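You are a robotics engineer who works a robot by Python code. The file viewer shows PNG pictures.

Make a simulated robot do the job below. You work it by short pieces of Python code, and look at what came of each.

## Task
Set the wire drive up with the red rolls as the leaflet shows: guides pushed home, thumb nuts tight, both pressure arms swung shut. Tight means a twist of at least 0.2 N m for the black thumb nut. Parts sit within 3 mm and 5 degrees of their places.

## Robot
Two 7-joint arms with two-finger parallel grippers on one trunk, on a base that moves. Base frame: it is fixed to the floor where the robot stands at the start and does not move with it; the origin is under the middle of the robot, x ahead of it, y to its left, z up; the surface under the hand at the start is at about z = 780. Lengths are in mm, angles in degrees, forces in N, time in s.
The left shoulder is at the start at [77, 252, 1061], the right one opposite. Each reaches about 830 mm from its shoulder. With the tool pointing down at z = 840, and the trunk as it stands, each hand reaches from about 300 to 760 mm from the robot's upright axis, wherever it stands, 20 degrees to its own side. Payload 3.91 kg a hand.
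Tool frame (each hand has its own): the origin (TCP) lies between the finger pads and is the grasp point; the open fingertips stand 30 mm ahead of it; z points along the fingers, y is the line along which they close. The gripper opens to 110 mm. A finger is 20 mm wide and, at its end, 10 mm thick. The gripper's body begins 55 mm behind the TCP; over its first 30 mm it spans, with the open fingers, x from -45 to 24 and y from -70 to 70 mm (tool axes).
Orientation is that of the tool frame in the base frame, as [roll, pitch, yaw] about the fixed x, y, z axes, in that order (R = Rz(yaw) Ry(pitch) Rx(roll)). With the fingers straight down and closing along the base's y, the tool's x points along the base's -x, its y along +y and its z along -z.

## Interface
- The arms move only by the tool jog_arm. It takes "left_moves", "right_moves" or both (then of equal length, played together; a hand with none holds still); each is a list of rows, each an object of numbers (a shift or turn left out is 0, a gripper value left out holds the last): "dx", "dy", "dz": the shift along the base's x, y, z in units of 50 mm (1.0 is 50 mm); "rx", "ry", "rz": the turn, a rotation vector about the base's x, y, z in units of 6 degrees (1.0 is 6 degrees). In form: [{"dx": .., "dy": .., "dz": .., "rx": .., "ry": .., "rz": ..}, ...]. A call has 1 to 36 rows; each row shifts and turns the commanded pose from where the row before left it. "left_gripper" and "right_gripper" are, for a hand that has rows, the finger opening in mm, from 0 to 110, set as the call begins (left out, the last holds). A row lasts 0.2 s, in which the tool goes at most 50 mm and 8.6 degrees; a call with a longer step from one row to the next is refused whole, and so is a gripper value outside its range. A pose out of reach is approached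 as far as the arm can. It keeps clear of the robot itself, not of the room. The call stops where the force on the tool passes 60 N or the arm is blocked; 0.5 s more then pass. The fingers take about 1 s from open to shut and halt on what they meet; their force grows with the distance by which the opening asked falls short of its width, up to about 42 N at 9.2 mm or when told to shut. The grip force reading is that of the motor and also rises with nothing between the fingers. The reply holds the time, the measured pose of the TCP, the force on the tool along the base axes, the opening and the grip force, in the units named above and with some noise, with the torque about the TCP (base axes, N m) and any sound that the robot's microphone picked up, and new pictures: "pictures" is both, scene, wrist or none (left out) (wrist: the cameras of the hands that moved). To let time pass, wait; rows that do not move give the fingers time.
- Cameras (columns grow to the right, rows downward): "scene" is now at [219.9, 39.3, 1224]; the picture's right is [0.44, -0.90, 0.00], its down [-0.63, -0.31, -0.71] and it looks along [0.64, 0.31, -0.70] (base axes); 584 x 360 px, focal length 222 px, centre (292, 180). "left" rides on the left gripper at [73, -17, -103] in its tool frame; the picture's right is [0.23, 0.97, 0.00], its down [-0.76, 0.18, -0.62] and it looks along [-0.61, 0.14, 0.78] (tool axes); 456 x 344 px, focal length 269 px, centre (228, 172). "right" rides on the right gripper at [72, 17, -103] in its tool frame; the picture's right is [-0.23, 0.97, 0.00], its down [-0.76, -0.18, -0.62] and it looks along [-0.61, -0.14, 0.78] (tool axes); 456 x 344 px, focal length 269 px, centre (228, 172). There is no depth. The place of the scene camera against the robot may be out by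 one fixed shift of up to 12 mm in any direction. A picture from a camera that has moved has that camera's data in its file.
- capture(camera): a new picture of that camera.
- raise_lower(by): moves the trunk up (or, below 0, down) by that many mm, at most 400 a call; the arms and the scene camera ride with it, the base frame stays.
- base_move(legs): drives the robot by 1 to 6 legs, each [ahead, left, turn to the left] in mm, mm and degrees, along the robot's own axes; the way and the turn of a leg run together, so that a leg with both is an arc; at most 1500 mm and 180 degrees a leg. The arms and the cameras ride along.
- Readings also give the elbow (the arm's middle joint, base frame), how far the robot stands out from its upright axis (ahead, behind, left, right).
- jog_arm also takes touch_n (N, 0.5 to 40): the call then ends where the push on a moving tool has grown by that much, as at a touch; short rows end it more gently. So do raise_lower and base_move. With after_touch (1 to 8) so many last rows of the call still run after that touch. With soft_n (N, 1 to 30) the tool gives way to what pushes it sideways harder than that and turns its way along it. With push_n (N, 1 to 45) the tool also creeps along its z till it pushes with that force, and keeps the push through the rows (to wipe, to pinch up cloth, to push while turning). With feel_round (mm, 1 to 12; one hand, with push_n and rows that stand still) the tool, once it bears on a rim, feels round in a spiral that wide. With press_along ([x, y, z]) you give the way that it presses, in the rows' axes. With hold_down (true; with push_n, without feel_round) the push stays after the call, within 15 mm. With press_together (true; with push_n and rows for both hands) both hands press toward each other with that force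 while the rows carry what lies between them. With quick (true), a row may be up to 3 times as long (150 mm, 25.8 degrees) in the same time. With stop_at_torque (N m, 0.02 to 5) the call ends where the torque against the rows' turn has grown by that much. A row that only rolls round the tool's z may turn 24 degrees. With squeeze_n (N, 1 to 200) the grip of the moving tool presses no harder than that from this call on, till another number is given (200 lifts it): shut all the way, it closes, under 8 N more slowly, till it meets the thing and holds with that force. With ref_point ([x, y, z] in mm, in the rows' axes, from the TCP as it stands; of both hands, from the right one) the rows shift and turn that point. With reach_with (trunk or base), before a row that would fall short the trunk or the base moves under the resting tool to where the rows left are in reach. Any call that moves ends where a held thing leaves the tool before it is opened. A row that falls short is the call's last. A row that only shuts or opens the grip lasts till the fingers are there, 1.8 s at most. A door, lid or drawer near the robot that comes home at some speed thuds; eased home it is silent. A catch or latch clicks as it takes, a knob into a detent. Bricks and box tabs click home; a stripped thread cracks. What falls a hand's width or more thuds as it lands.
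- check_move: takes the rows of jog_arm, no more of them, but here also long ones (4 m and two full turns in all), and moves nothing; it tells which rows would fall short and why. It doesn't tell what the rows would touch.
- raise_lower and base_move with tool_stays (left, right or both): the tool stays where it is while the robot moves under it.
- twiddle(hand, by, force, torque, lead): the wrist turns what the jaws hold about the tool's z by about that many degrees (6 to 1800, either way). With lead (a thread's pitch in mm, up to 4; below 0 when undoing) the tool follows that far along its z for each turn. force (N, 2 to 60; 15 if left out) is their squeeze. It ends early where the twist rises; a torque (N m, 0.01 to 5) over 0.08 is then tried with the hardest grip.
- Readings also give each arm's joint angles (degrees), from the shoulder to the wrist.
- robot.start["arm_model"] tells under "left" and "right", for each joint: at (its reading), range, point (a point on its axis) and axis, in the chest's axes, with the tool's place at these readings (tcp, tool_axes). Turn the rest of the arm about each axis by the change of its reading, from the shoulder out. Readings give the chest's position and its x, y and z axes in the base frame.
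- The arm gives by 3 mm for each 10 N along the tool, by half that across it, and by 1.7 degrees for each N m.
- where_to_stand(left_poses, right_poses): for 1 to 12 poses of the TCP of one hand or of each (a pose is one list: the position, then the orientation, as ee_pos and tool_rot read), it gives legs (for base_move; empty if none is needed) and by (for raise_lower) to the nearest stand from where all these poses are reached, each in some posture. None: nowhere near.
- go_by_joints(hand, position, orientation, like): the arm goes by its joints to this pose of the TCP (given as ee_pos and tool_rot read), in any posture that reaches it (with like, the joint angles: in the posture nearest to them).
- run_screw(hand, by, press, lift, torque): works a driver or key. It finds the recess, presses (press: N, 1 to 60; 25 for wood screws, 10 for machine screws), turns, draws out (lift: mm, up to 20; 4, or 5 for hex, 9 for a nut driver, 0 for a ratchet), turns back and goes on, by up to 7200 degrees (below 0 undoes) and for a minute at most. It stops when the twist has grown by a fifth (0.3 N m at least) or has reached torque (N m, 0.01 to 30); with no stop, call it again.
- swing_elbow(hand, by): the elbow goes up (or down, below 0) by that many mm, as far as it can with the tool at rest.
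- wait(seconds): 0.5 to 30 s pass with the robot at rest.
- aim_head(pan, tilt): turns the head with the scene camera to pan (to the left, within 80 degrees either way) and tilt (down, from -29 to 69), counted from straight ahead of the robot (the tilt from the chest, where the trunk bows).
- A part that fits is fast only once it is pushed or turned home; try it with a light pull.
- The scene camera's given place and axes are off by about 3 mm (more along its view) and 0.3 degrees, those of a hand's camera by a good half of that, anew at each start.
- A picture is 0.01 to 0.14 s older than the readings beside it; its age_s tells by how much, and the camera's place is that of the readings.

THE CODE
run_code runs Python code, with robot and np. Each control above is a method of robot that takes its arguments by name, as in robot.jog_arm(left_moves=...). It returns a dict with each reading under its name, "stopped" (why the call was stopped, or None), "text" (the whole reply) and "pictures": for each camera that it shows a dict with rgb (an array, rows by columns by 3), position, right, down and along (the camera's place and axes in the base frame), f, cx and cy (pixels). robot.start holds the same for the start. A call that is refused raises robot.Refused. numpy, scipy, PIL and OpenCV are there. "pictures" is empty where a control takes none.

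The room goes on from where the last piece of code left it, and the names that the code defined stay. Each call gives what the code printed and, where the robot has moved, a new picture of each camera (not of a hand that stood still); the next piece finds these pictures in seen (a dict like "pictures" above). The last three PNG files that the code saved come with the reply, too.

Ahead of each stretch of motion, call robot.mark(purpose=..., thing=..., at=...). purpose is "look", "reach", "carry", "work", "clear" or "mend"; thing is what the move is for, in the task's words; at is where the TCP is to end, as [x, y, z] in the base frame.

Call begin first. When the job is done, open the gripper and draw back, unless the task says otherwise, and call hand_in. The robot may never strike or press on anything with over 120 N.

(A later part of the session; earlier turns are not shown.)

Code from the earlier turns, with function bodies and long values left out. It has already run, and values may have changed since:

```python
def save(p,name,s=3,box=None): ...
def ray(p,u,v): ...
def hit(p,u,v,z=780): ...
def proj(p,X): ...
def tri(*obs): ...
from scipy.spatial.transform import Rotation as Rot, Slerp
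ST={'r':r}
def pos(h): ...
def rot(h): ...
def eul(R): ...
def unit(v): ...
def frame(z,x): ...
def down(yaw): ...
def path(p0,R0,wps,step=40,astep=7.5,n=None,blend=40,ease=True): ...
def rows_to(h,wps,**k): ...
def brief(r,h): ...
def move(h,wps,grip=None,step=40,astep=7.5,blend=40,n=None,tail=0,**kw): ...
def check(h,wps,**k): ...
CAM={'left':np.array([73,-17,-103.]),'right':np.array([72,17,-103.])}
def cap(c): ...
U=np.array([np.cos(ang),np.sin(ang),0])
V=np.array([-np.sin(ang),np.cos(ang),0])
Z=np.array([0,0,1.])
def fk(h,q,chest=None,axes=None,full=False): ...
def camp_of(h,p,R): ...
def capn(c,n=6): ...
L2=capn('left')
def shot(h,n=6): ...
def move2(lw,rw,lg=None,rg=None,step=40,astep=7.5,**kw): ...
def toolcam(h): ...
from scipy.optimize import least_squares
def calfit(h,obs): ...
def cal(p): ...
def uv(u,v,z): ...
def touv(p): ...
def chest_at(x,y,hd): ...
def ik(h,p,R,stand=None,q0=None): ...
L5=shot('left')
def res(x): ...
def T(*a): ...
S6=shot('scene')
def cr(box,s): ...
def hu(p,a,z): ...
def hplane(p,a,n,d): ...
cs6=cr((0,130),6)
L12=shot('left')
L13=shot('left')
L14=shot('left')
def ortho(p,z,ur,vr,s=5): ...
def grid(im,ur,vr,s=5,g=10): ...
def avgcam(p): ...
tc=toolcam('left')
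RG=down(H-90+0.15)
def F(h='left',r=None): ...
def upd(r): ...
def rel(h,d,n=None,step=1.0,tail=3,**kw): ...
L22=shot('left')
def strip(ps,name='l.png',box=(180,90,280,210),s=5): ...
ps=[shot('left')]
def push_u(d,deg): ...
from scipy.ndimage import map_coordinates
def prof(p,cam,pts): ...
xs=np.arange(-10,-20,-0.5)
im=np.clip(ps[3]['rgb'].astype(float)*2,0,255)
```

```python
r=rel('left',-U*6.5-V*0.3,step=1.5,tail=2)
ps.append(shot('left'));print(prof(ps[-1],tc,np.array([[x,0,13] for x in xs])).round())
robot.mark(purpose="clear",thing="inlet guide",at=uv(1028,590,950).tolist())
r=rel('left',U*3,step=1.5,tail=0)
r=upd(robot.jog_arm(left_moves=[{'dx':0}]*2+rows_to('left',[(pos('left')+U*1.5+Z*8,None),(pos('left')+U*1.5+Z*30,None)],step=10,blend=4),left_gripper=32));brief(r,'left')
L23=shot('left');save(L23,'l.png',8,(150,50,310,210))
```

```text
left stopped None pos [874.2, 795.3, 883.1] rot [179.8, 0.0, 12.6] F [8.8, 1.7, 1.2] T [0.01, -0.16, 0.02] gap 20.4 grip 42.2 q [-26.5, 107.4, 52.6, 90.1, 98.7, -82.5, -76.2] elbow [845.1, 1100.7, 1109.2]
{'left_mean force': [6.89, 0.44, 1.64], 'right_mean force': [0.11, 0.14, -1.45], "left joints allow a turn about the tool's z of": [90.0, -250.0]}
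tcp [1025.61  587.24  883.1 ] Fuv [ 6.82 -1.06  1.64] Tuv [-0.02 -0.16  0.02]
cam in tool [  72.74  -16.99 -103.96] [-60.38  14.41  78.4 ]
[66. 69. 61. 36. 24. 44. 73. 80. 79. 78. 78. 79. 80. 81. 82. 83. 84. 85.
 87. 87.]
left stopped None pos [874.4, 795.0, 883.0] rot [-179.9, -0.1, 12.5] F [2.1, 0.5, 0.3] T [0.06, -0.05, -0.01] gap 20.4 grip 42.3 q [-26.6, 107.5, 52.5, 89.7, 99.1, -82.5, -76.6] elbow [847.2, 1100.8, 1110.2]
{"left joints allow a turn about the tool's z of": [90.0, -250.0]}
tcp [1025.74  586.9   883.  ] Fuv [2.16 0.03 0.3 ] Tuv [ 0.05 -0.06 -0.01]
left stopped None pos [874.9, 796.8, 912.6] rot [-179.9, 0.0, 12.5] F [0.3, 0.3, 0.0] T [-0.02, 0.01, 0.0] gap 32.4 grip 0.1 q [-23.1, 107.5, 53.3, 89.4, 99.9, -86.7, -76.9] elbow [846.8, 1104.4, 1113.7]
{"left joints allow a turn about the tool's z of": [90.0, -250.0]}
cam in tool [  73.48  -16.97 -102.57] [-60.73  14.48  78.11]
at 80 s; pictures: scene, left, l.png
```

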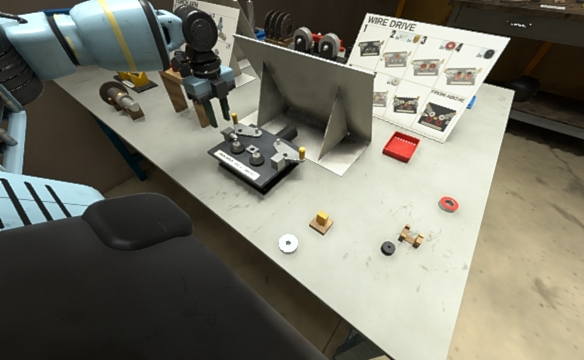

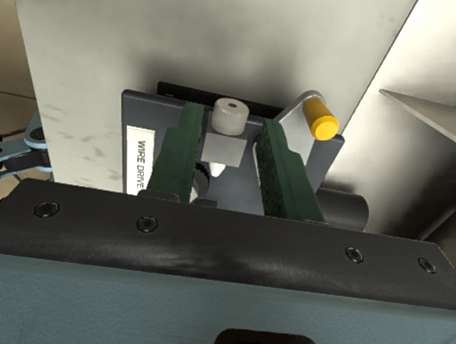

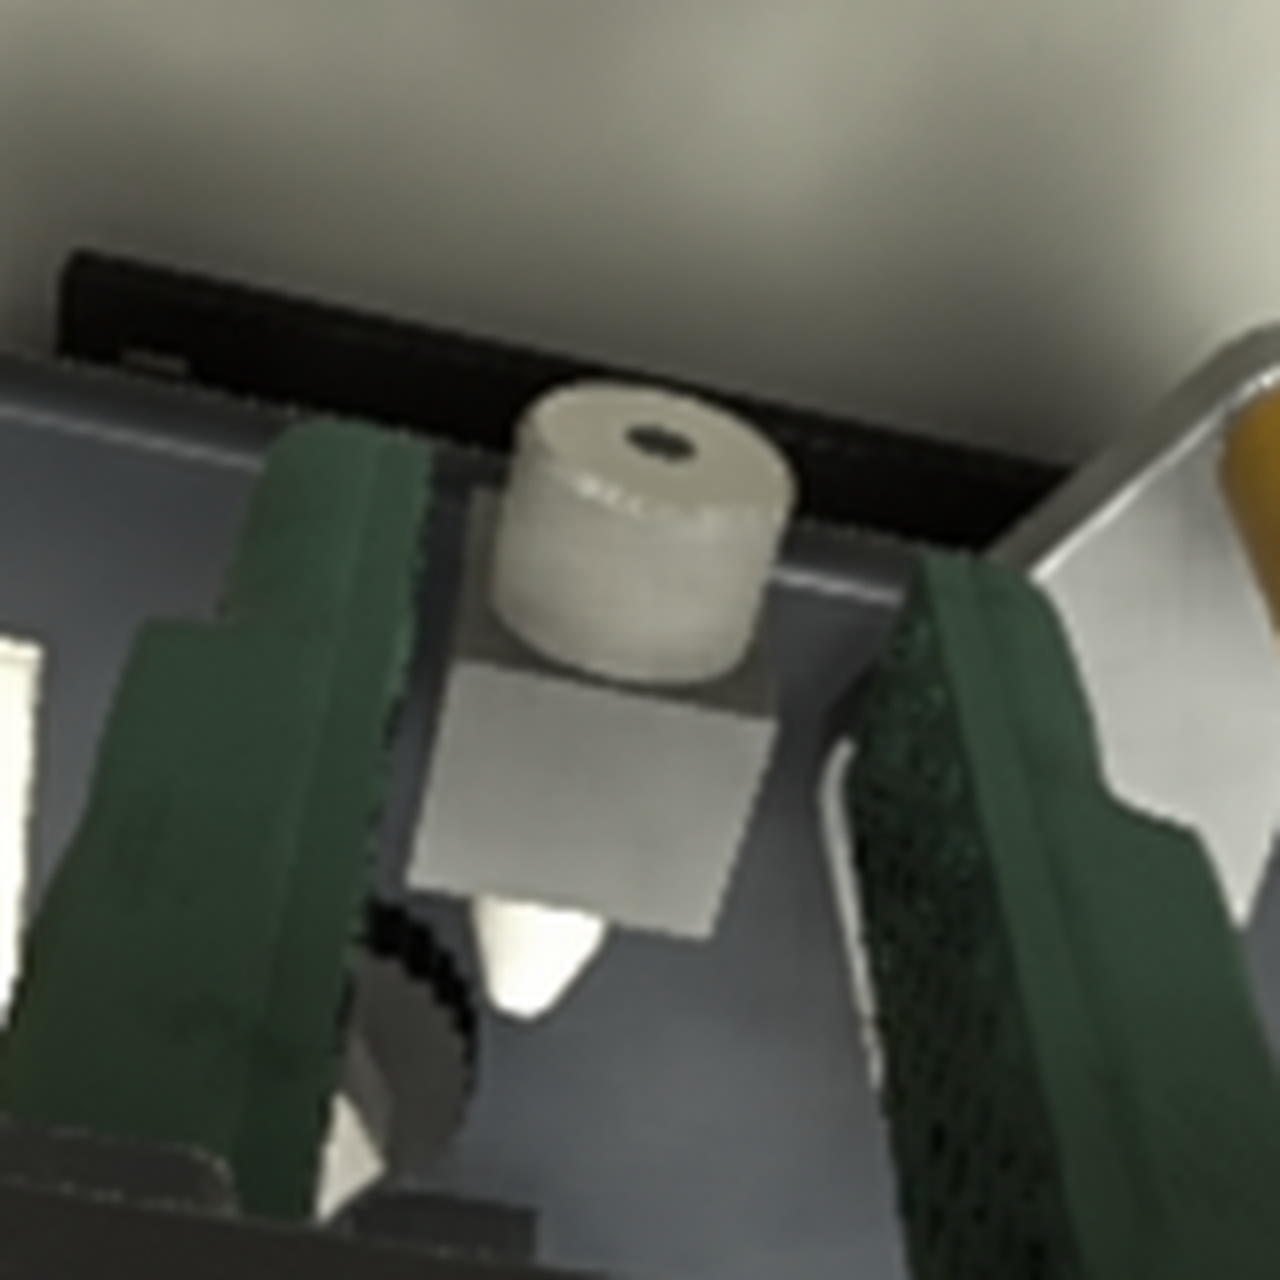

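```python
robot.mark(purpose="reach",thing="middle guide",at=uv(662,624,834).tolist())
check('left',[(uv(1010,592,948),RG),(uv(855,605,950),RG),(uv(740,620,940),RG),(uv(662,624,890),RG),(uv(662,624,834),RG)])
move('left',[(uv(1010,592,948),RG),(uv(855,605,950),RG)],grip=40,blend=20)
L24=shot('left');save(L24,'l0.png',4,(0,0,456,240))
move('left',[(uv(740,620,940),RG),(uv(662,624,890),RG)])
L25=shot('left');save(L25,'l.png',8,(150,30,310,190))
S12=shot('scene');save(S12,'s.png',12,(195,100,315,200))
```

```text
every row is in reach
left stopped None pos [701.2, 772.9, 949.0] rot [-179.9, -0.1, 12.5] F [0.2, 0.2, 0.3] T [0.02, -0.02, 0.03] gap 40.2 grip 0.0 q [-21.0, 118.6, 57.5, 109.2, 105.9, -85.2, -48.0] elbow [828.3, 1051.9, 1157.9]
{"left joints allow a turn about the tool's z of": [120.0, -240.0]}
cam in tool [  75.84  -18.03 -103.74] [-60.75  14.4   78.12]
left stopped None pos [512.8, 755.2, 894.0] rot [-179.9, -0.1, 12.6] F [0.3, -0.5, 1.1] T [0.01, 0.02, 0.0] gap 40.2 grip 0.1 q [-32.4, 143.1, 63.6, 116.2, 104.0, -72.3, -17.8] elbow [751.0, 929.9, 1165.5]
{"left joints allow a turn about the tool's z of": [150.0, -190.0]}
cam in tool [  74.03  -15.64 -102.44] [-60.69  14.51  78.14]
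at 84 s; pictures: scene, left, l0.png, l.png, s.png
```

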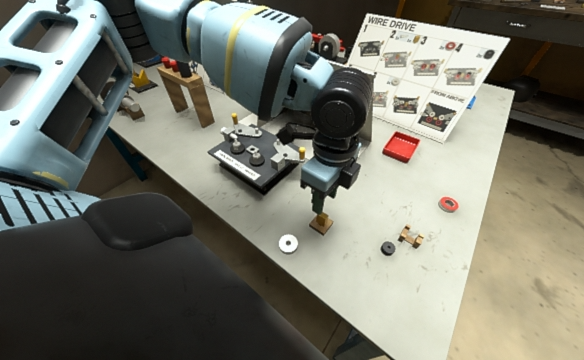

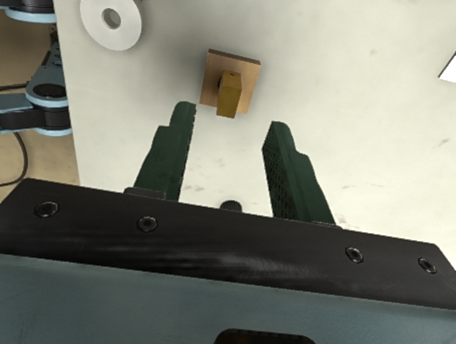

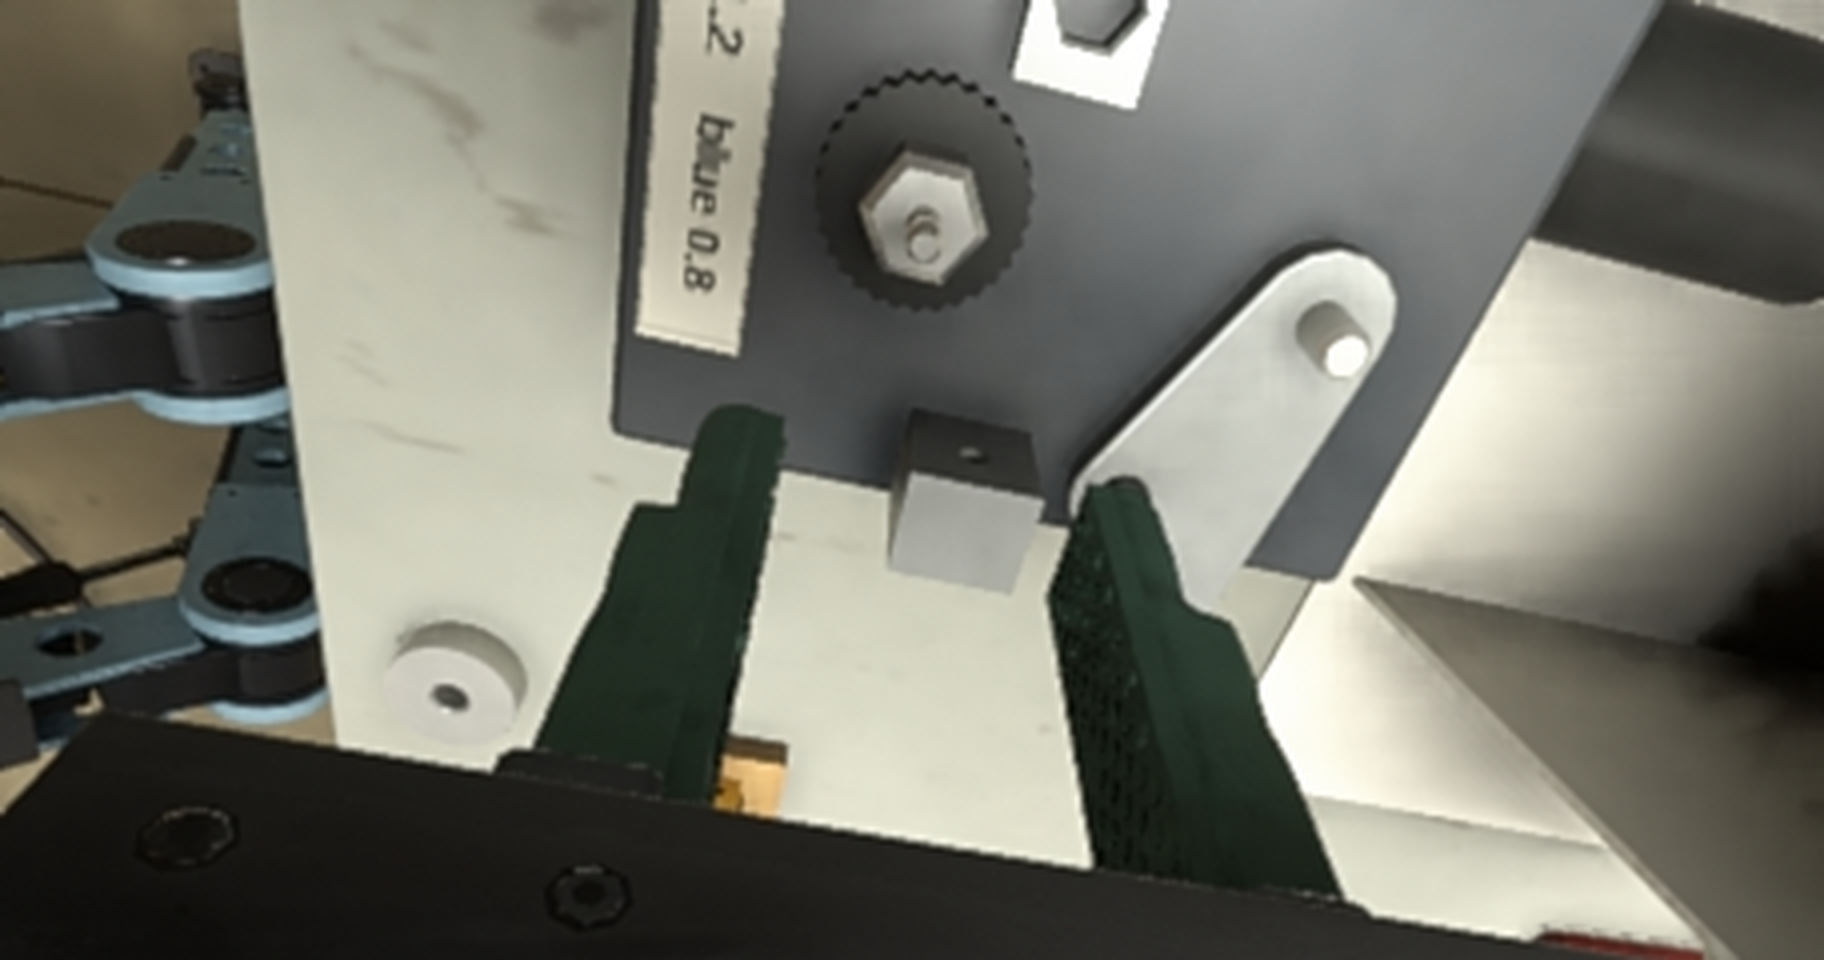

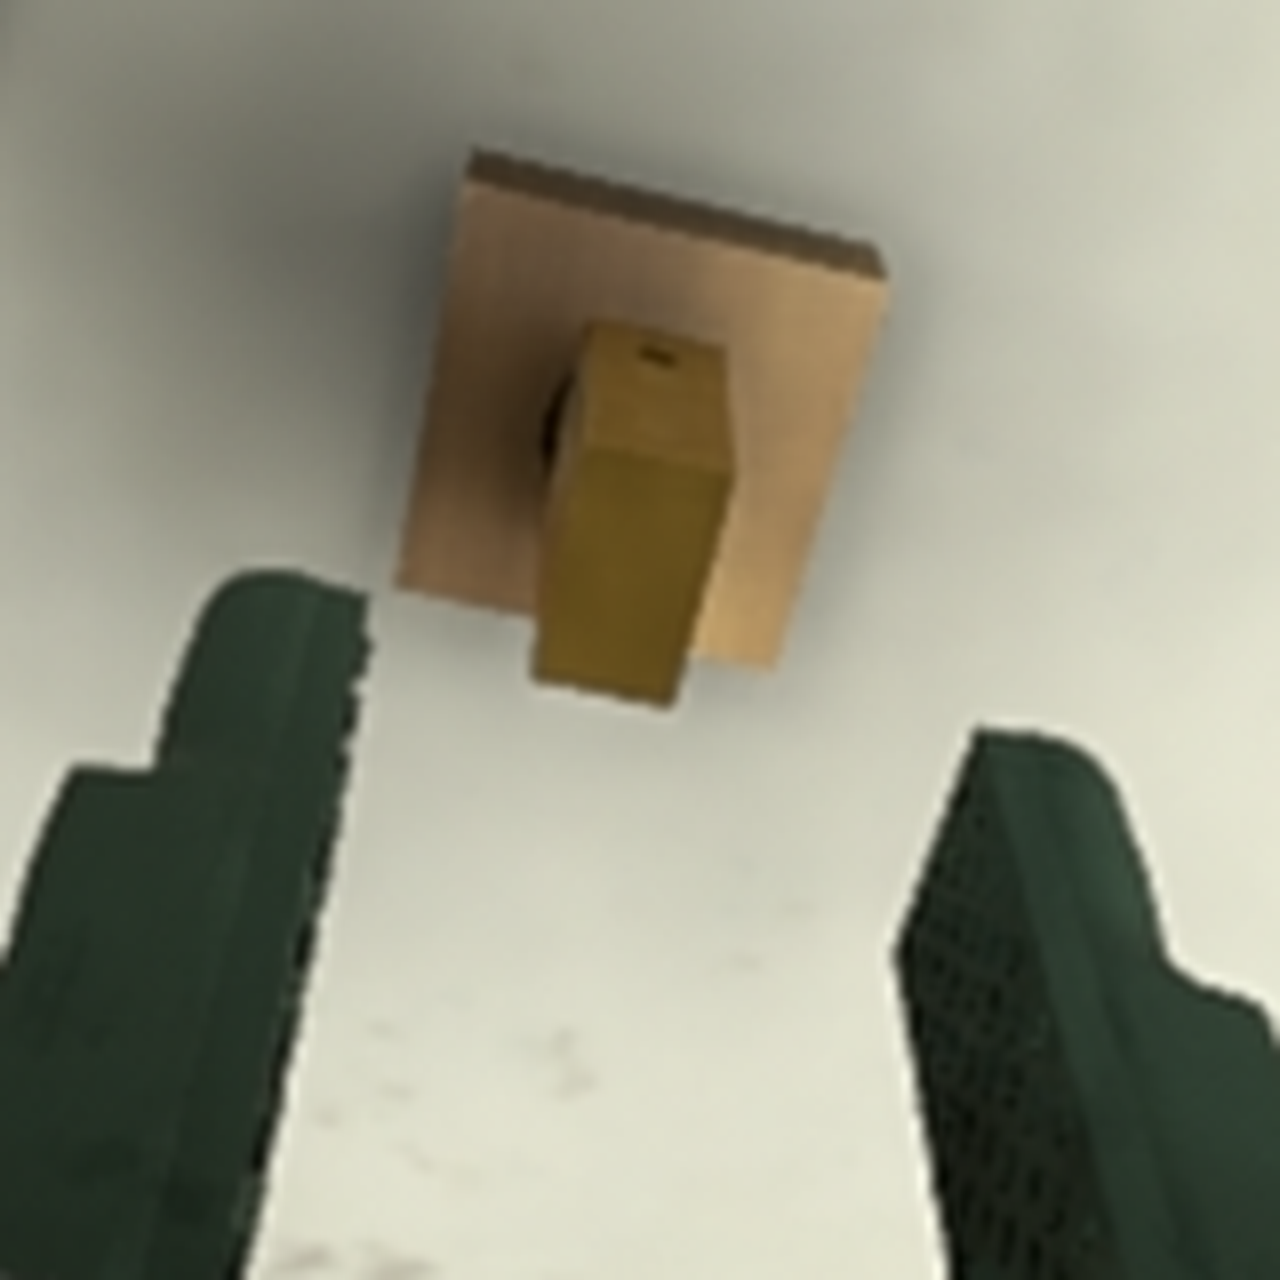

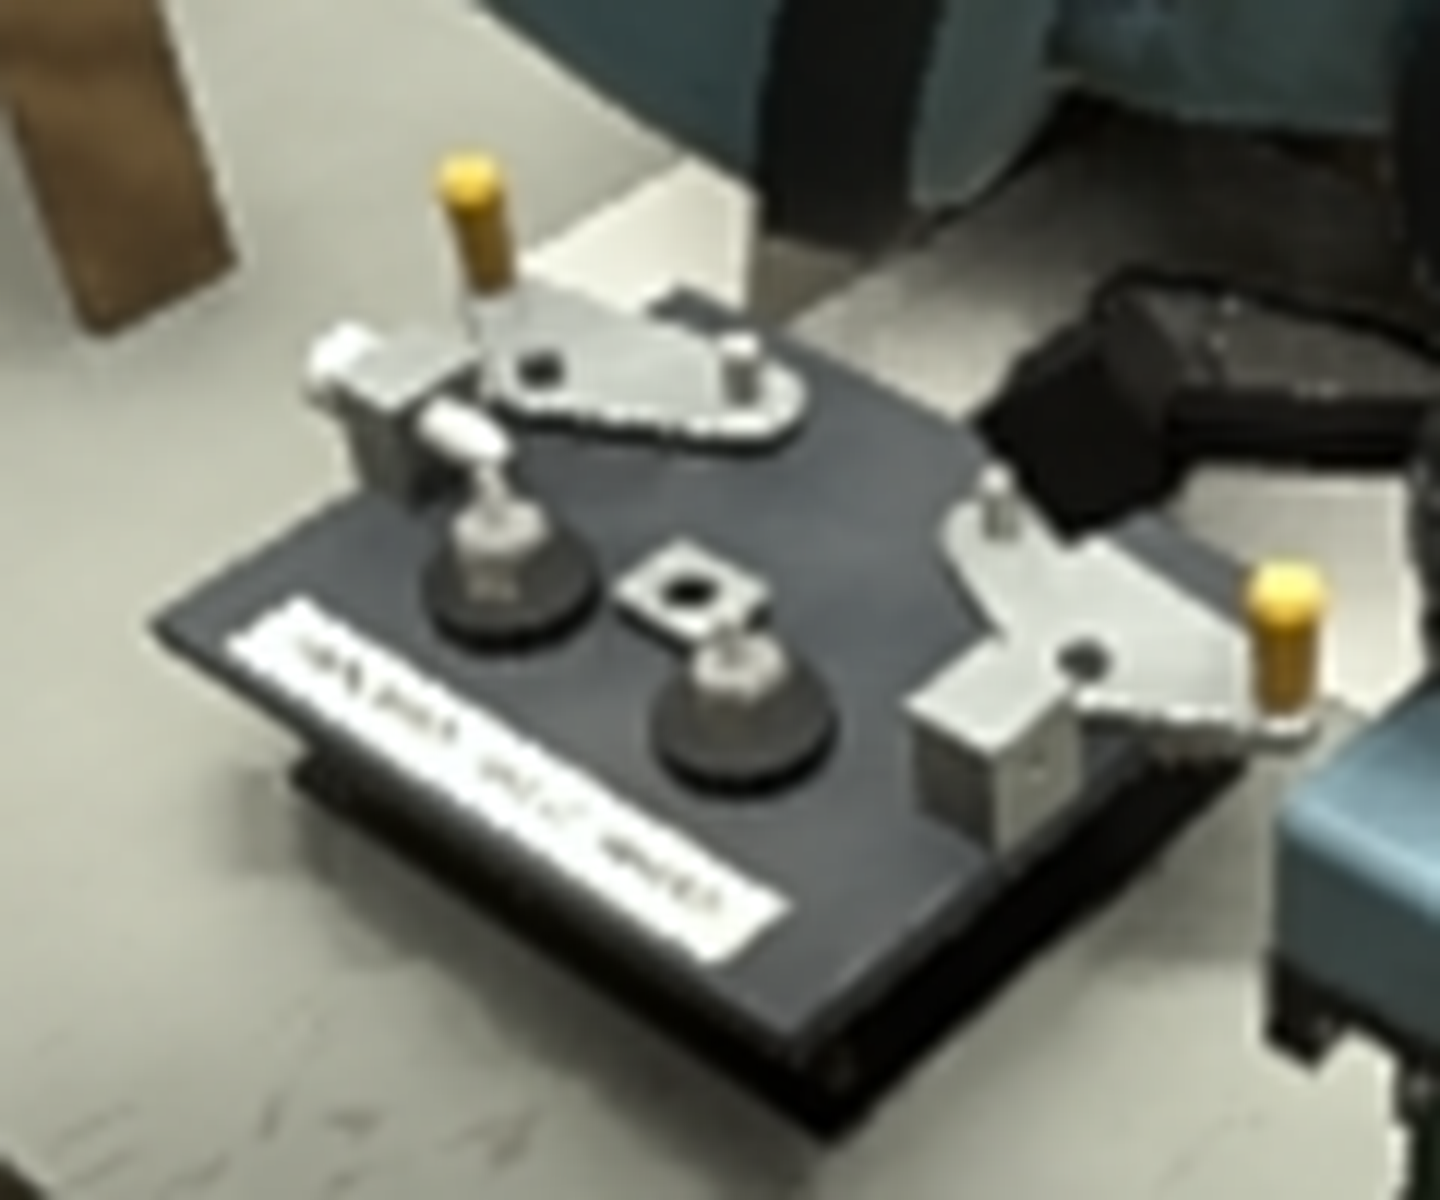

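```python
c25=cr((150,30),8)
print(touv(pos('left')),touv(fk('left',ST['r']['left_joint angles'])[0]))
for f in (cal,avgcam):
    C=f(L25)
    A=hu(C,c25(474,146),780);B=hu(C,c25(878,244),780);print(A,B,hplane(C,c25(466,183),U,A[0]),hplane(C,c25(890,282),U,B[0]))
    print([hu(C,c25(*q),790) for q in [(466,183),(890,282),(777,672),(394,588)]])
    print('top',[hu(C,c25(*q),822) for q in [(582,445),(736,477),(677,710),(535,683)]])
    ut=hu(C,c25(582,445),822)[0];print('bottom',hplane(C,c25(590,320),U,ut),hplane(C,c25(724,348),U,ut),'hole',hplane(C,c25(657,356),U,ut))
print(T((C,*c25(633,582)),(avgcam(L5),1119/4,250/4)),T((C,*c25(633,582)),(S6,*cs6(708,559))))
a=avgcam(L12);d=avgcam(L24)
print('socket corners',T((a,873/4,416/4),(d,1012/4,77/4)),T((a,974/4,440/4),(d,1136/4,109/4)))
print('label',T((a,588/4,577/4),(d,636/4,333/4)),T((a,672/4,592/4),(d,738/4,357/4)))
for z in(850,852): print([hu(a,(x/4,y/4),z) for x,y in [(904,293),(1008,318),(974,440),(873,416),(940,369)]])
```

```text
[664.1  626.31 894.  ] [664.25 626.32 892.66]
[681.2 646.7 780. ] [681.5 606.9 780. ] [681.2 646.7 792.6] [681.5 606.9 791.9]
[array([680.5, 646.7, 790. ]), array([681. , 606.5, 790. ]), array([640.3, 606. , 790. ]), array([640.3, 646.7, 790. ])]
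top [array([671.2, 633.3, 822. ]), array([671.5, 620.2, 822. ]), array([649.5, 619.7, 822. ]), array([649.2, 632.7, 822. ])]
bottom [671.2 633.1 790.1] [671.2 619.9 788.9] hole [671.2 626.6 795.7]
[681.6 645.8 780. ] [681.9 606.1 780. ] [681.6 645.8 792.7] [681.9 606.1 792. ]
[array([680.9, 645.8, 790. ]), array([681.4, 605.7, 790. ]), array([640.8, 605.2, 790. ]), array([640.8, 645.7, 790. ])]
top [array([671.6, 632.5, 822. ]), array([671.9, 619.4, 822. ]), array([650. , 618.9, 822. ]), array([649.7, 631.9, 822. ])]
bottom [671.6 632.2 790.1] [671.6 619.1 788.9] hole [671.6 625.8 795.7]
(array([661.8, 624.7, 825.6]), array([1.5, 1.5])) (array([659.3, 625.1, 818.5]), array([0.1, 0.1]))
socket corners (array([897.5, 598. , 846.3]), array([0.3, 0.3])) (array([897.8, 575.8, 847. ]), array([0.6, 0.6]))
label (array([836.6, 657.2, 840.4]), array([0.6, 0.6])) (array([835. , 636.9, 837.5]), array([0.6, 0.6]))
[array([925.8, 597.5, 850. ]), array([926. , 576.2, 850. ]), array([899. , 575.6, 850. ]), array([899.2, 597.9, 850. ]), array([912.5, 586.7, 850. ])]
[array([926.5, 597.6, 852. ]), array([926.6, 576.5, 852. ]), array([899.9, 576. , 852. ]), array([900.1, 598. , 852. ]), array([913.3, 586.9, 852. ])]
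at 84 s; pictures: none, as the robot has not moved
```

```python
move('left',[(uv(660.6,626.1,835),RG)],grip=30,step=15);F()
L26=shot('left')
C=cal(L26)
save(L26,'l.png',8,(150,50,310,210))
```

```text
left stopped None pos [509.4, 753.5, 831.7] rot [179.8, 0.3, 12.7] F [0.6, -0.1, 0.3] T [0.0, 0.03, 0.06] gap 30.3 grip 0.1 q [-41.5, 143.6, 63.3, 115.8, 94.8, -68.9, -14.6] elbow [754.9, 912.2, 1130.1]
{"left joints allow a turn about the tool's z of": [150.0, -180.0]}
tcp [660.41 625.38 831.7 ] Fuv [ 0.56 -0.23  0.3 ] Tuv [0.01 0.03 0.06]
cam in tool [  74.79  -15.97 -103.95] [-60.76  13.97  78.18]
at 85 s; pictures: scene, left, l.png
```

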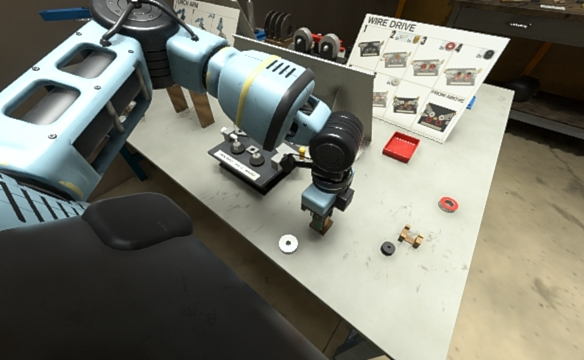

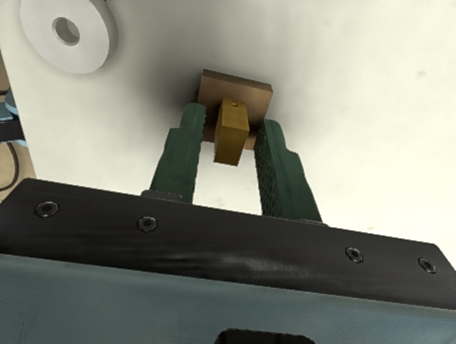

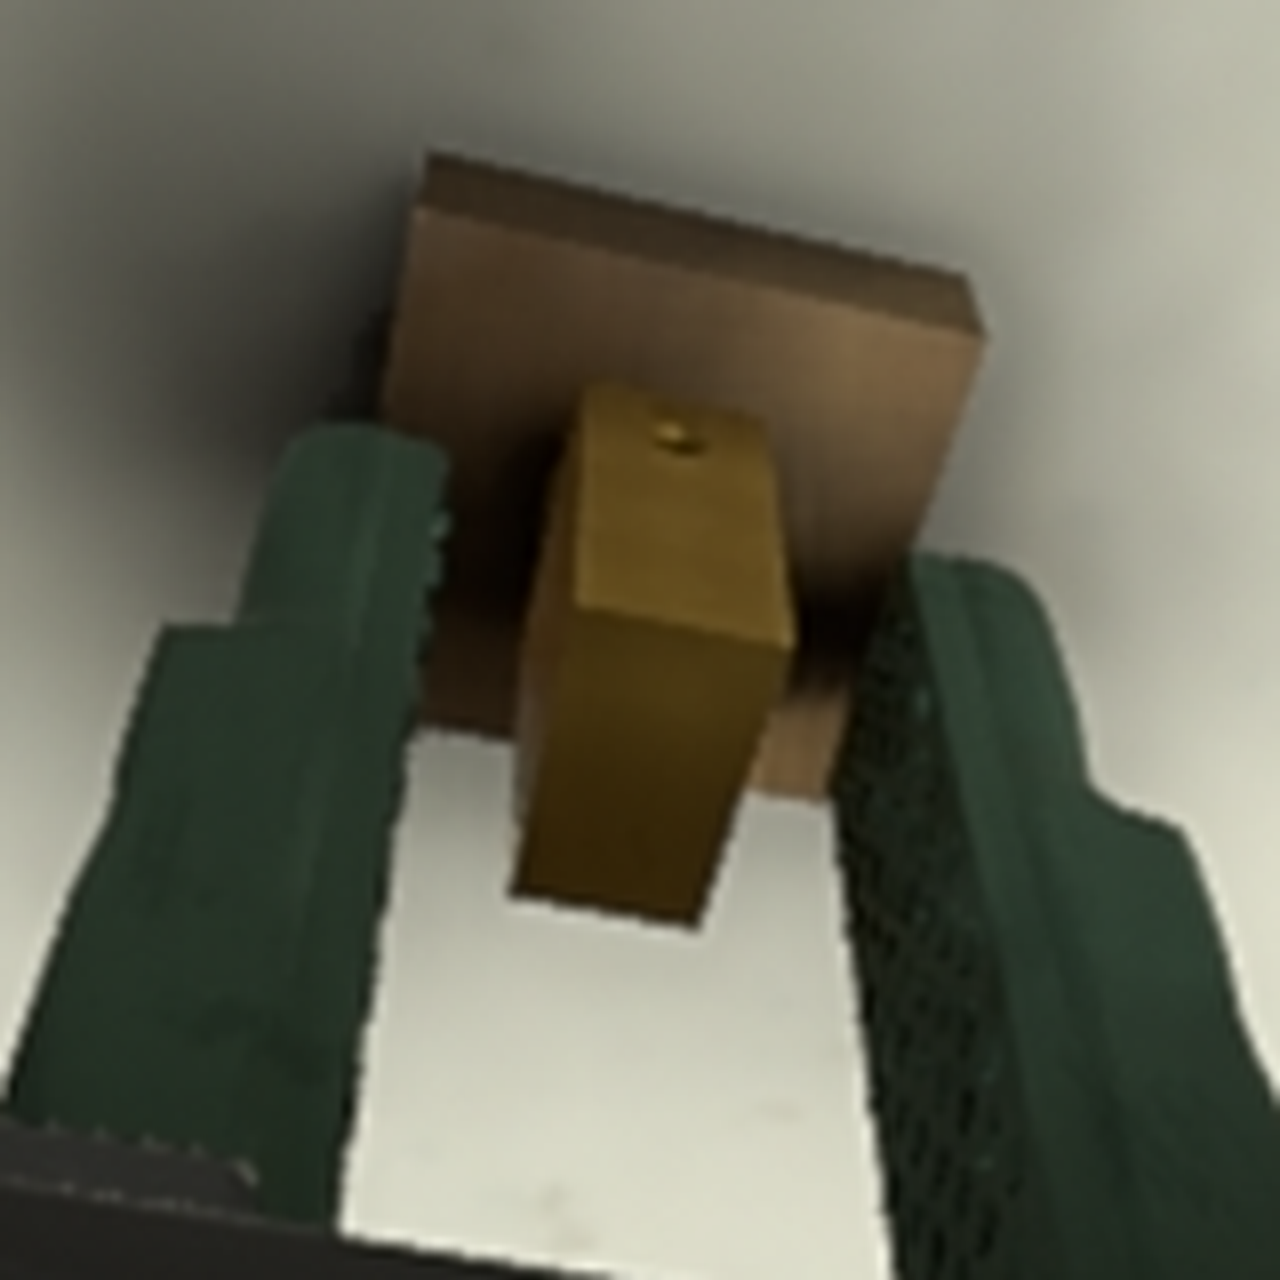

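```python
r=upd(robot.jog_arm(left_moves=[{'dx':0}],left_gripper=0));brief(r,'left');F()
L27=shot('left')
robot.mark(purpose="carry",thing="middle guide",at=uv(912.2,586.7,892).tolist())
p=pos('left')
move('left',[(p+Z*16,None)],step=8)
L28=shot('left');S13=shot('scene')
move('left',[(p+Z*80,RG),(uv(740,615,950),RG),(uv(870,592,950),RG),(uv(912.2,586.7,925),RG)],blend=25,tail=2);F()
L29=shot('left')
strip([L27,L28,L29],box=(180,60,290,180),s=5)
```

```text
left stopped None pos [509.6, 753.5, 831.6] rot [179.8, 0.3, 12.7] F [0.0, 0.5, -0.6] T [-0.04, -0.01, -0.02] gap 12.1 grip 42.0 q [-41.5, 143.6, 63.3, 115.8, 94.8, -68.9, -14.6] elbow [754.9, 912.2, 1130.1]
{'left_mean force': [0.23, 0.06, -0.22], 'right_mean force': [-0.08, -0.17, -1.29], "left joints allow a turn about the tool's z of": [150.0, -180.0]}
tcp [660.61 625.34 831.6 ] Fuv [ 0.24  0.01 -0.22] Tuv [-0.04 -0.   -0.02]
cam in tool [  74.69  -16.   -103.95] [-60.75  14.01  78.18]
left stopped None pos [510.6, 753.4, 847.5] rot [179.8, 0.3, 12.7] F [-0.9, -0.1, -0.1] T [-0.02, -0.01, 0.02] gap 12.1 grip 42.2 q [-39.6, 143.3, 64.1, 116.2, 96.8, -70.1, -15.2] elbow [754.6, 919.4, 1133.2]
{"left joints allow a turn about the tool's z of": [150.0, -180.0]}
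cam in tool [  73.15  -16.86 -102.64] [-60.76  14.04  78.18]
left stopped None pos [762.9, 772.1, 925.8] rot [-180.0, 0.1, 12.7] F [0.1, -1.1, -0.2] T [0.02, -0.01, 0.0] gap 12.1 grip 42.0 q [-29.9, 112.9, 64.3, 102.7, 100.4, -87.9, -57.2] elbow [842.0, 1067.7, 1123.5]
{'left_mean force': [0.64, 0.13, -0.96], 'right_mean force': [-0.03, 0.18, -0.99], "left joints allow a turn about the tool's z of": [110.0, -230.0]}
tcp [911.93 588.68 925.8 ] Fuv [ 0.65 -0.01 -0.96] Tuv [ 0.02 -0.01  0.  ]
cam in tool [  72.57  -17.13 -102.83] [-60.57  14.13  78.31]
at 89 s; pictures: scene, left, l.png
```

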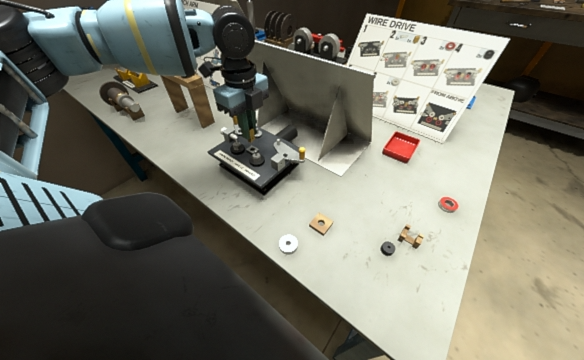

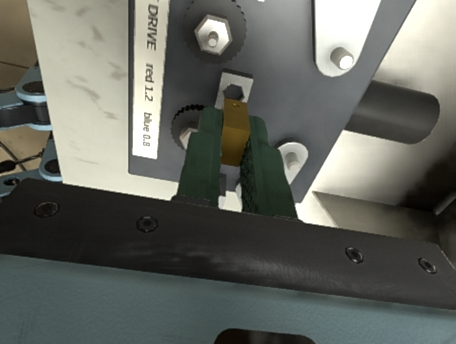

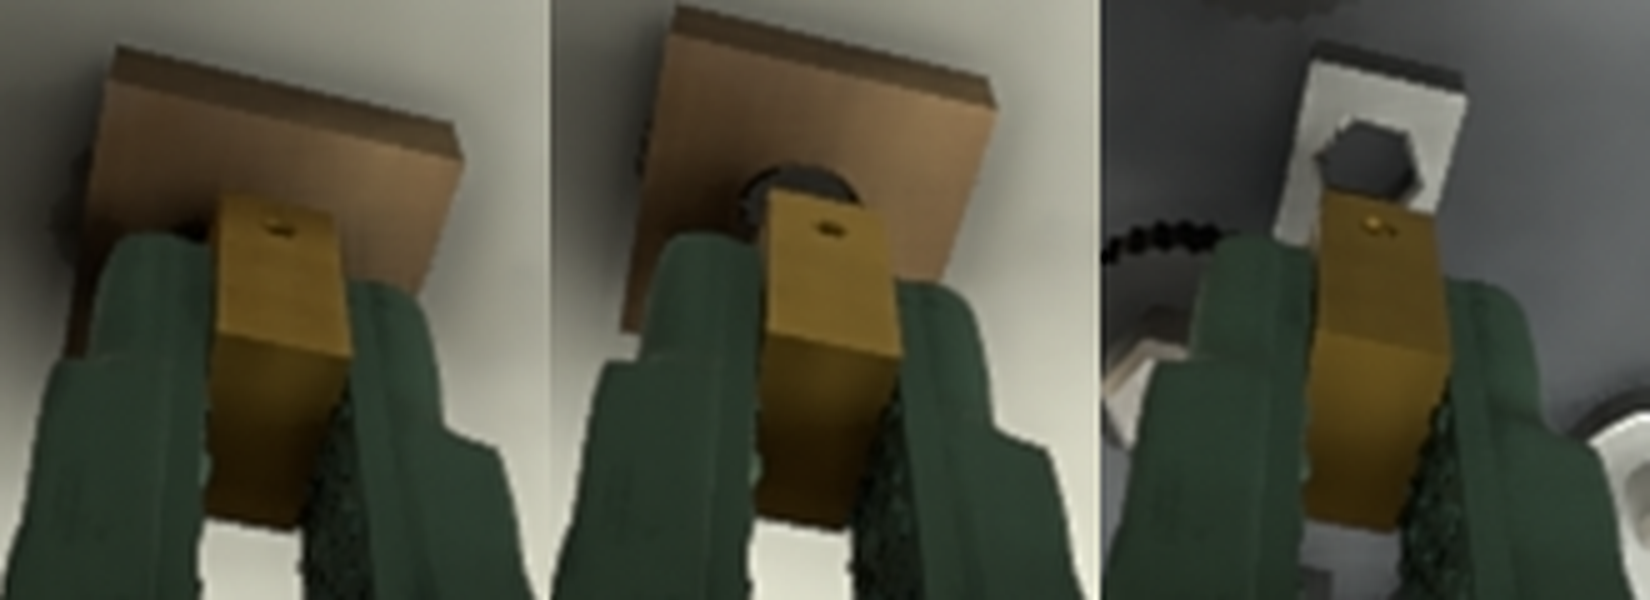

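```python
save(L29,'l.png',6,(110,0,390,200))
save(L29,'l0.png',14,(200,60,270,140))
```

```text
at 89 s; pictures: l.png, l0.png
```

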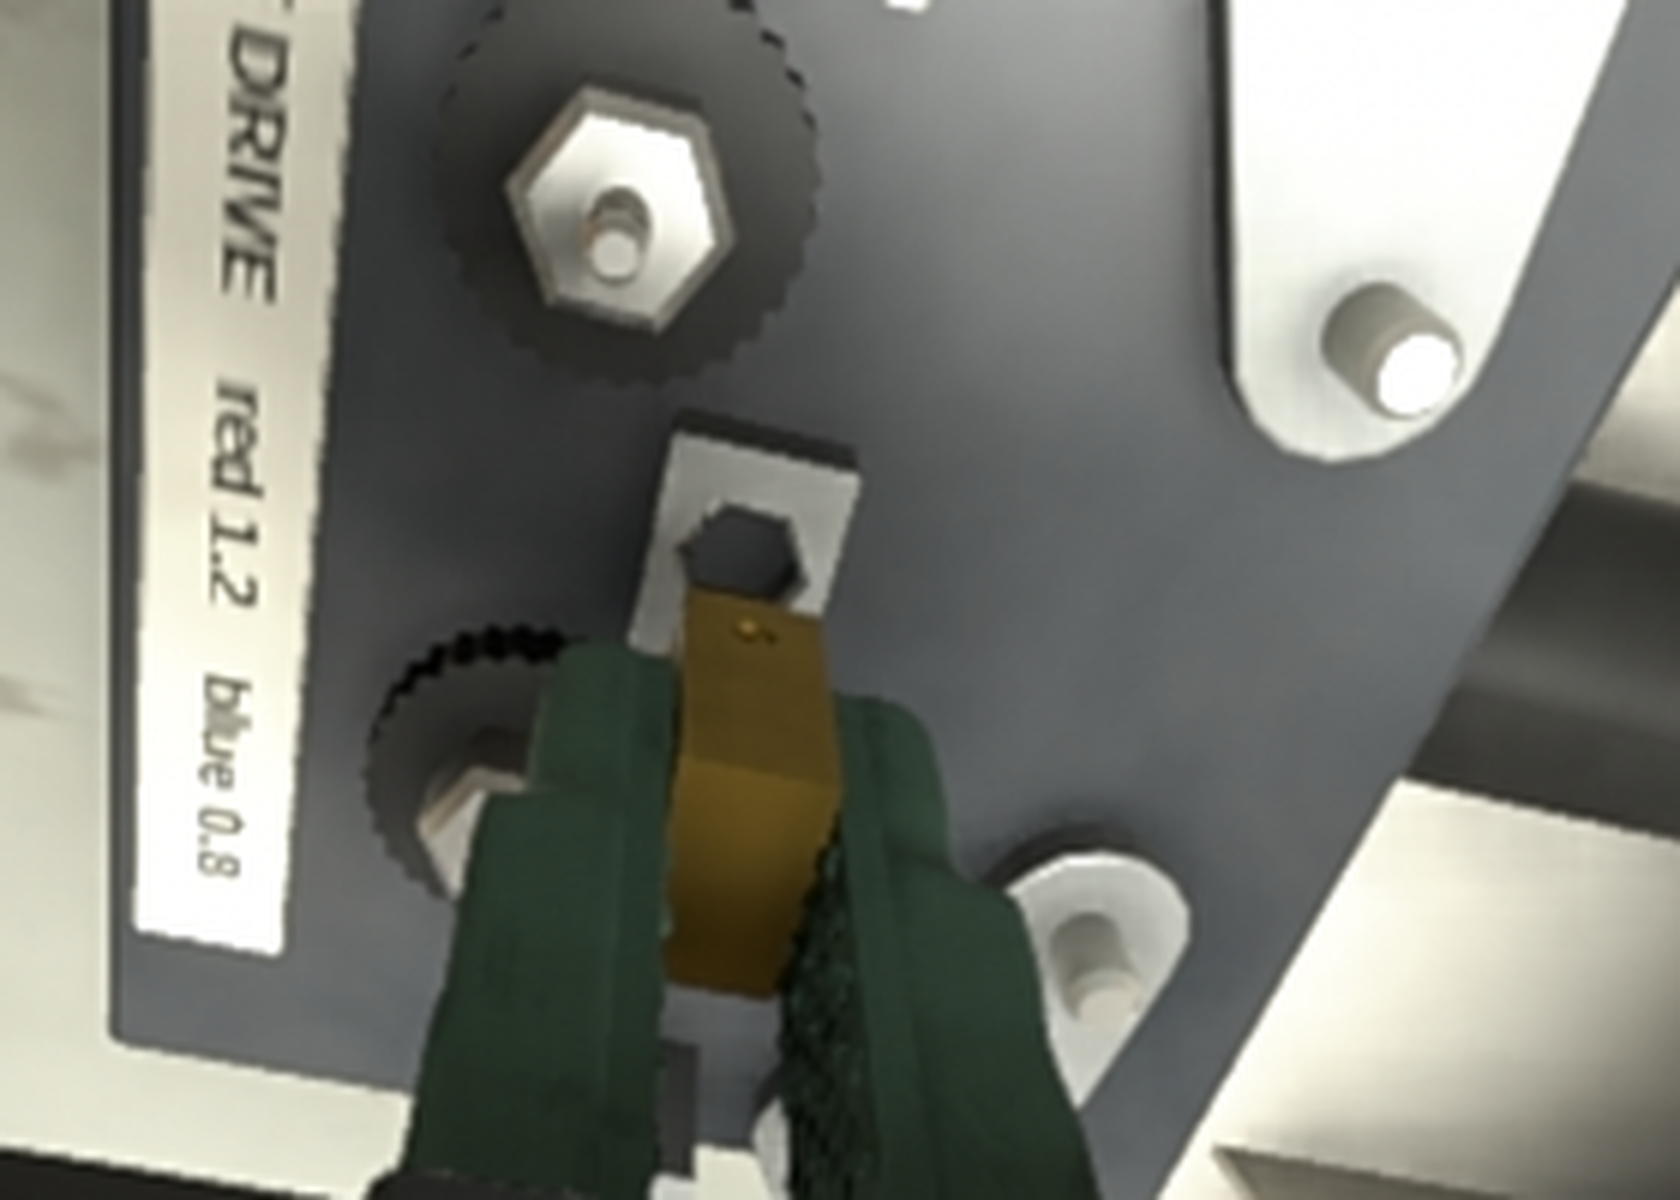

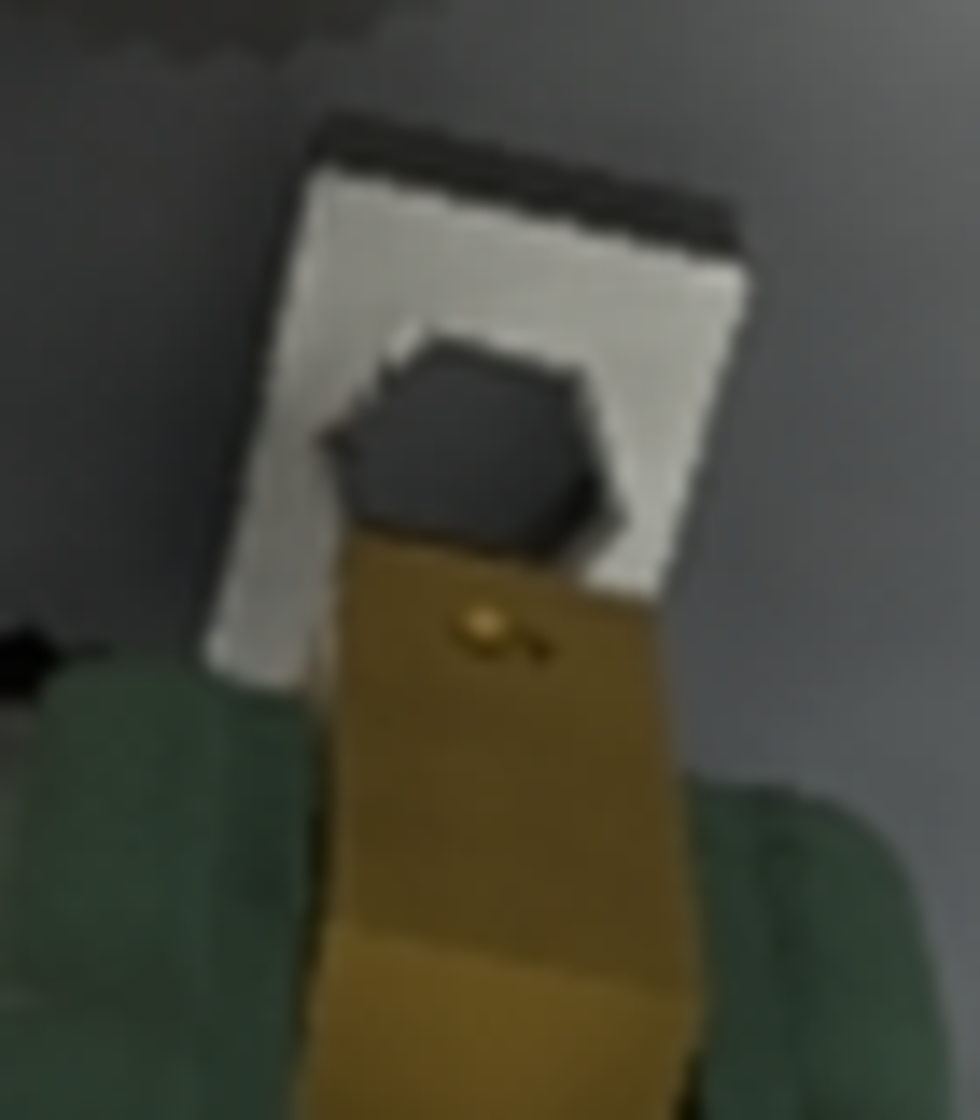

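```python
def D(f,**k): return {n:np.array(f(*q)) for n,q in k.items()}
q4=cr((0,0),4);c29=cr((110,0),6)
VIEWS=[(L12,D(q4,labO_low=(588,577),labI_low=(672,592),sockA=(904,293),sockB=(1008,318),sockC=(974,440),sockD=(873,416),sockH=(940,369),stud1=(873,200),hex1a=(815,163),hex1b=(939,189),pin1=(1308,264),lab_r=(660,268),plateLow=(573,642),foot2=(1224,723))),
(L29,D(c29,labO_low=(133,931),labI_low=(280,956),sockA=(675,431),sockB=(862,475),sockD=(628,645),sockH=(742,565),stud1=(615,255),hex1a=(503,187),hex1b=(737,240),pin1=(1417,373),lab_r=(238,388),plateLow=(110,1040),foot2=(1213,1148),hex2a=(417,828),pin2=(1108,998))),
(L24,D(q4,labO_low=(636,333),labI_low=(738,357),sockD=(1012,77),sockC=(1136,109),hex2a=(859,207),pin2=(1346,355),plateLow=(612,430),foot2=(1352,578),outA=(908,470),outB=(888,567),outC=(1011,594))),
(L13,D(q4,labO_hi=(563,381),labI_hi=(667,403),lab_r=(598,672),inletC=(1012,423),piv1=(1086,479),foot1=(1506,275))),
(L14,D(q4,labO_hi=(480,699),labI_hi=(582,716),inletC=(908,780),piv1=(988,793),foot1=(1418,543))),
(L5,D(q4,pin2=(1768,375),outA=(1692,208),outB=(1614,227),outC=(1609,309),foot2=(1434,506),labI_low=(1665,64)))]
def pert(c,x):
    Rr=Rot.from_rotvec(np.radians(x[3:]));d=dict(c);d['position']=c['position']+x[:3]
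    for k in('right','down','along'):d[k]=Rr.apply(c[k])
    return d
def BA(VIEWS):
    cams=[avgcam(p) for p,_ in VIEWS]
    names=sorted({n for _,d in VIEWS for n in d if sum(n in e for _,e in VIEWS)>1})
    X0=np.array([tri(*[(c,*d[n]) for c,(_,d) in zip(cams,VIEWS) if n in d])[0] for n in names])
    nc=len(cams)
    def res(x):
        X=x[6*nc:].reshape(-1,3)+X0;out=[]
        for i,(c,(_,d)) in enumerate(zip(cams,VIEWS)):
            xx=x[6*i:6*i+6];cc=pert(c,xx);out+= [xx[:3]/0.8,xx[3:]/0.15]
            for n in d:
                if n in names: out.append((proj(cc,X[names.index(n)])-d[n])/0.3)
        zl=np.array([X[i,2] for i,n in enumerate(names) if n.startswith('lab')]);out.append((zl-zl.mean())/0.1)
        return np.concatenate(out)
    o=least_squares(res,np.zeros(6*nc+3*len(names)),loss='soft_l1')
    X=o.x[6*nc:].reshape(-1,3)+X0
    print('rms',np.sqrt(np.mean(o.fun**2)));print(o.x[:6*nc].reshape(-1,6))
    return dict(zip(names,X)),[pert(c,o.x[6*i:6*i+6]) for i,c in enumerate(cams)]
M,cams=BA(VIEWS)
for n,x in M.items():print(n,touv(x).round(1))
def toolpose(c,h):
    t=toolcam(h);Rm=Rot.from_matrix(np.column_stack([c['right'],c['down'],c['along']]))*Rot.from_matrix(np.column_stack([t['right'],t['down'],t['along']])).inv()
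    return c['position']-Rm.apply(CAM[h]),Rm
tp,tR=toolpose(cams[1],'left');print(touv(tp),eul(tR))
cb=cr((200,60),14)
for z in (8.5,9.5,10.5):
    print(z,[hit(tc,*q,z).round(1) for q in [cb(322,925),cb(700,995),c29(773,999),c29(663,982)]],[hit(tc,*q,z+32.5).round(1) for q in [cb(345,533),cb(652,600)]])
```

```text
rms 0.5320936321323543
[[-0.21 -0.1  -0.02  0.02  0.03 -0.09]
 [-0.35 -0.06  0.44 -0.03  0.01  0.01]
 [ 0.39 -0.2   0.4  -0.16  0.03  0.2 ]
 [ 0.05  0.75  0.2  -0.03 -0.06 -0.05]
 [ 0.21 -0.39 -0.72  0.06 -0.02  0.04]
 [-0.08  0.17 -0.43  0.21  0.08 -0.01]]
foot1 [1038.   454.   782.5]
foot2 [786.7 453.4 782.7]
hex1a [949.2 618.3 869.3]
hex1b [945.7 595.8 850.3]
hex2a [875.  618.4 860. ]
inletC [1011.8  574.6  869. ]
labI_hi [987.5 636.8 840.1]
labI_low [836.2 636.3 840.1]
labO_hi [987.3 657.  840.1]
labO_low [836.1 656.8 840.2]
lab_r [915.4 646.4 840.1]
outA [833.8 600.1 868.8]
outB [811.3 599.2 867.5]
outC [811.5 573.3 868.9]
pin1 [953.  530.1 866.9]
pin2 [871.5 527.7 862.5]
piv1 [996.6 554.  852. ]
plateLow [813.3 660.3 838.6]
sockA [926.1 597.8 851.8]
sockB [924.  575.6 845.1]
sockC [898.4 575.9 849.6]
sockD [897.8 597.5 846.6]
sockH [897.5 582.6 812.6]
stud1 [946.2 607.6 870.4]
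[911.03 588.88 925.7 ] [-179.9982703237903, 0.028419015375596293, 12.707735532192379]
8.5 [array([12. , -6.9,  8.5]), array([12.3,  6.1,  8.5]), array([-9.3,  6.3,  8.5]), array([-9.6, -3.4,  8.5])] [array([11.9, -6.4, 41. ]), array([11.9,  6.4, 41. ])]
9.5 [array([11.5, -6.8,  9.5]), array([11.8,  6.4,  9.5]), array([-10. ,   6.5,   9.5]), array([-10.4,  -3.2,   9.5])] [array([11.5, -6.3, 42. ]), array([11.5,  6.6, 42. ])]
10.5 [array([10.9, -6.6, 10.5]), array([11.3,  6.6, 10.5]), array([-10.7,   6.8,  10.5]), array([-11.1,  -3.1,  10.5])] [array([11. , -6.2, 43. ]), array([11.1,  6.7, 43. ])]
at 89 s; pictures: none, as the robot has not moved
```

```python
print([hu(cams[1],VIEWS[1][1][n],849) for n in('sockA','sockB','sockD','sockH')])
rel('left',U*0.3-V*2.3-Z*22,step=8,tail=0)
L30=shot('left')
r=rel('left',-Z*16,step=1.0,tail=0,touch_n=5)
L31=shot('left')
strip([L30,L31],box=(195,70,275,150),s=10)
```

```text
[array([925.2, 597.6, 849. ]), array([925.3, 576.3, 849. ]), array([899.2, 597.6, 849. ]), array([912. , 586.7, 849. ])]
left stopped None pos [763.2, 768.4, 903.2] rot [-180.0, 0.1, 12.7] F [-0.3, -0.1, -0.8] T [0.01, 0.03, 0.0] gap 12.1 grip 41.7 q [-31.9, 113.3, 62.8, 102.3, 99.1, -84.8, -57.4] elbow [838.9, 1064.5, 1117.8]
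{"left joints allow a turn about the tool's z of": [110.0, -230.0]}
tcp [911.42 585.   903.2 ] Fuv [-0.31 -0.03 -0.8 ] Tuv [0.02 0.03 0.  ]
cam in tool [  74.33  -16.32 -104.83] [-60.62  14.24  78.25]
left stopped stopped in row 10 (left hand): the force on the tool changed by as much as was asked; the commanded pose now lies on the row's line, as far along as the tool got pos [763.1, 769.2, 896.3] rot [-179.9, 0.2, 12.7] F [-1.3, 1.8, 0.1] T [0.06, 0.04, 0.02] gap 12.1 grip 42.7 q [-32.4, 113.4, 62.3, 102.3, 99.0, -83.9, -57.4] elbow [839.1, 1068.0, 1115.3]
{"left joints allow a turn about the tool's z of": [110.0, -230.0], 'stopped in row 10 (left hand)': "the force on the tool changed by as much as was asked; the commanded pose now lies on the row's line, as far along as the tool got"}
tcp [911.5 585.8 896.3] Fuv [-0.88  2.04  0.1 ] Tuv [0.07 0.03 0.02]
cam in tool [  73.39  -15.85 -104.03] [-60.64  13.97  78.29]
at 93 s; pictures: scene, left, l.png
```

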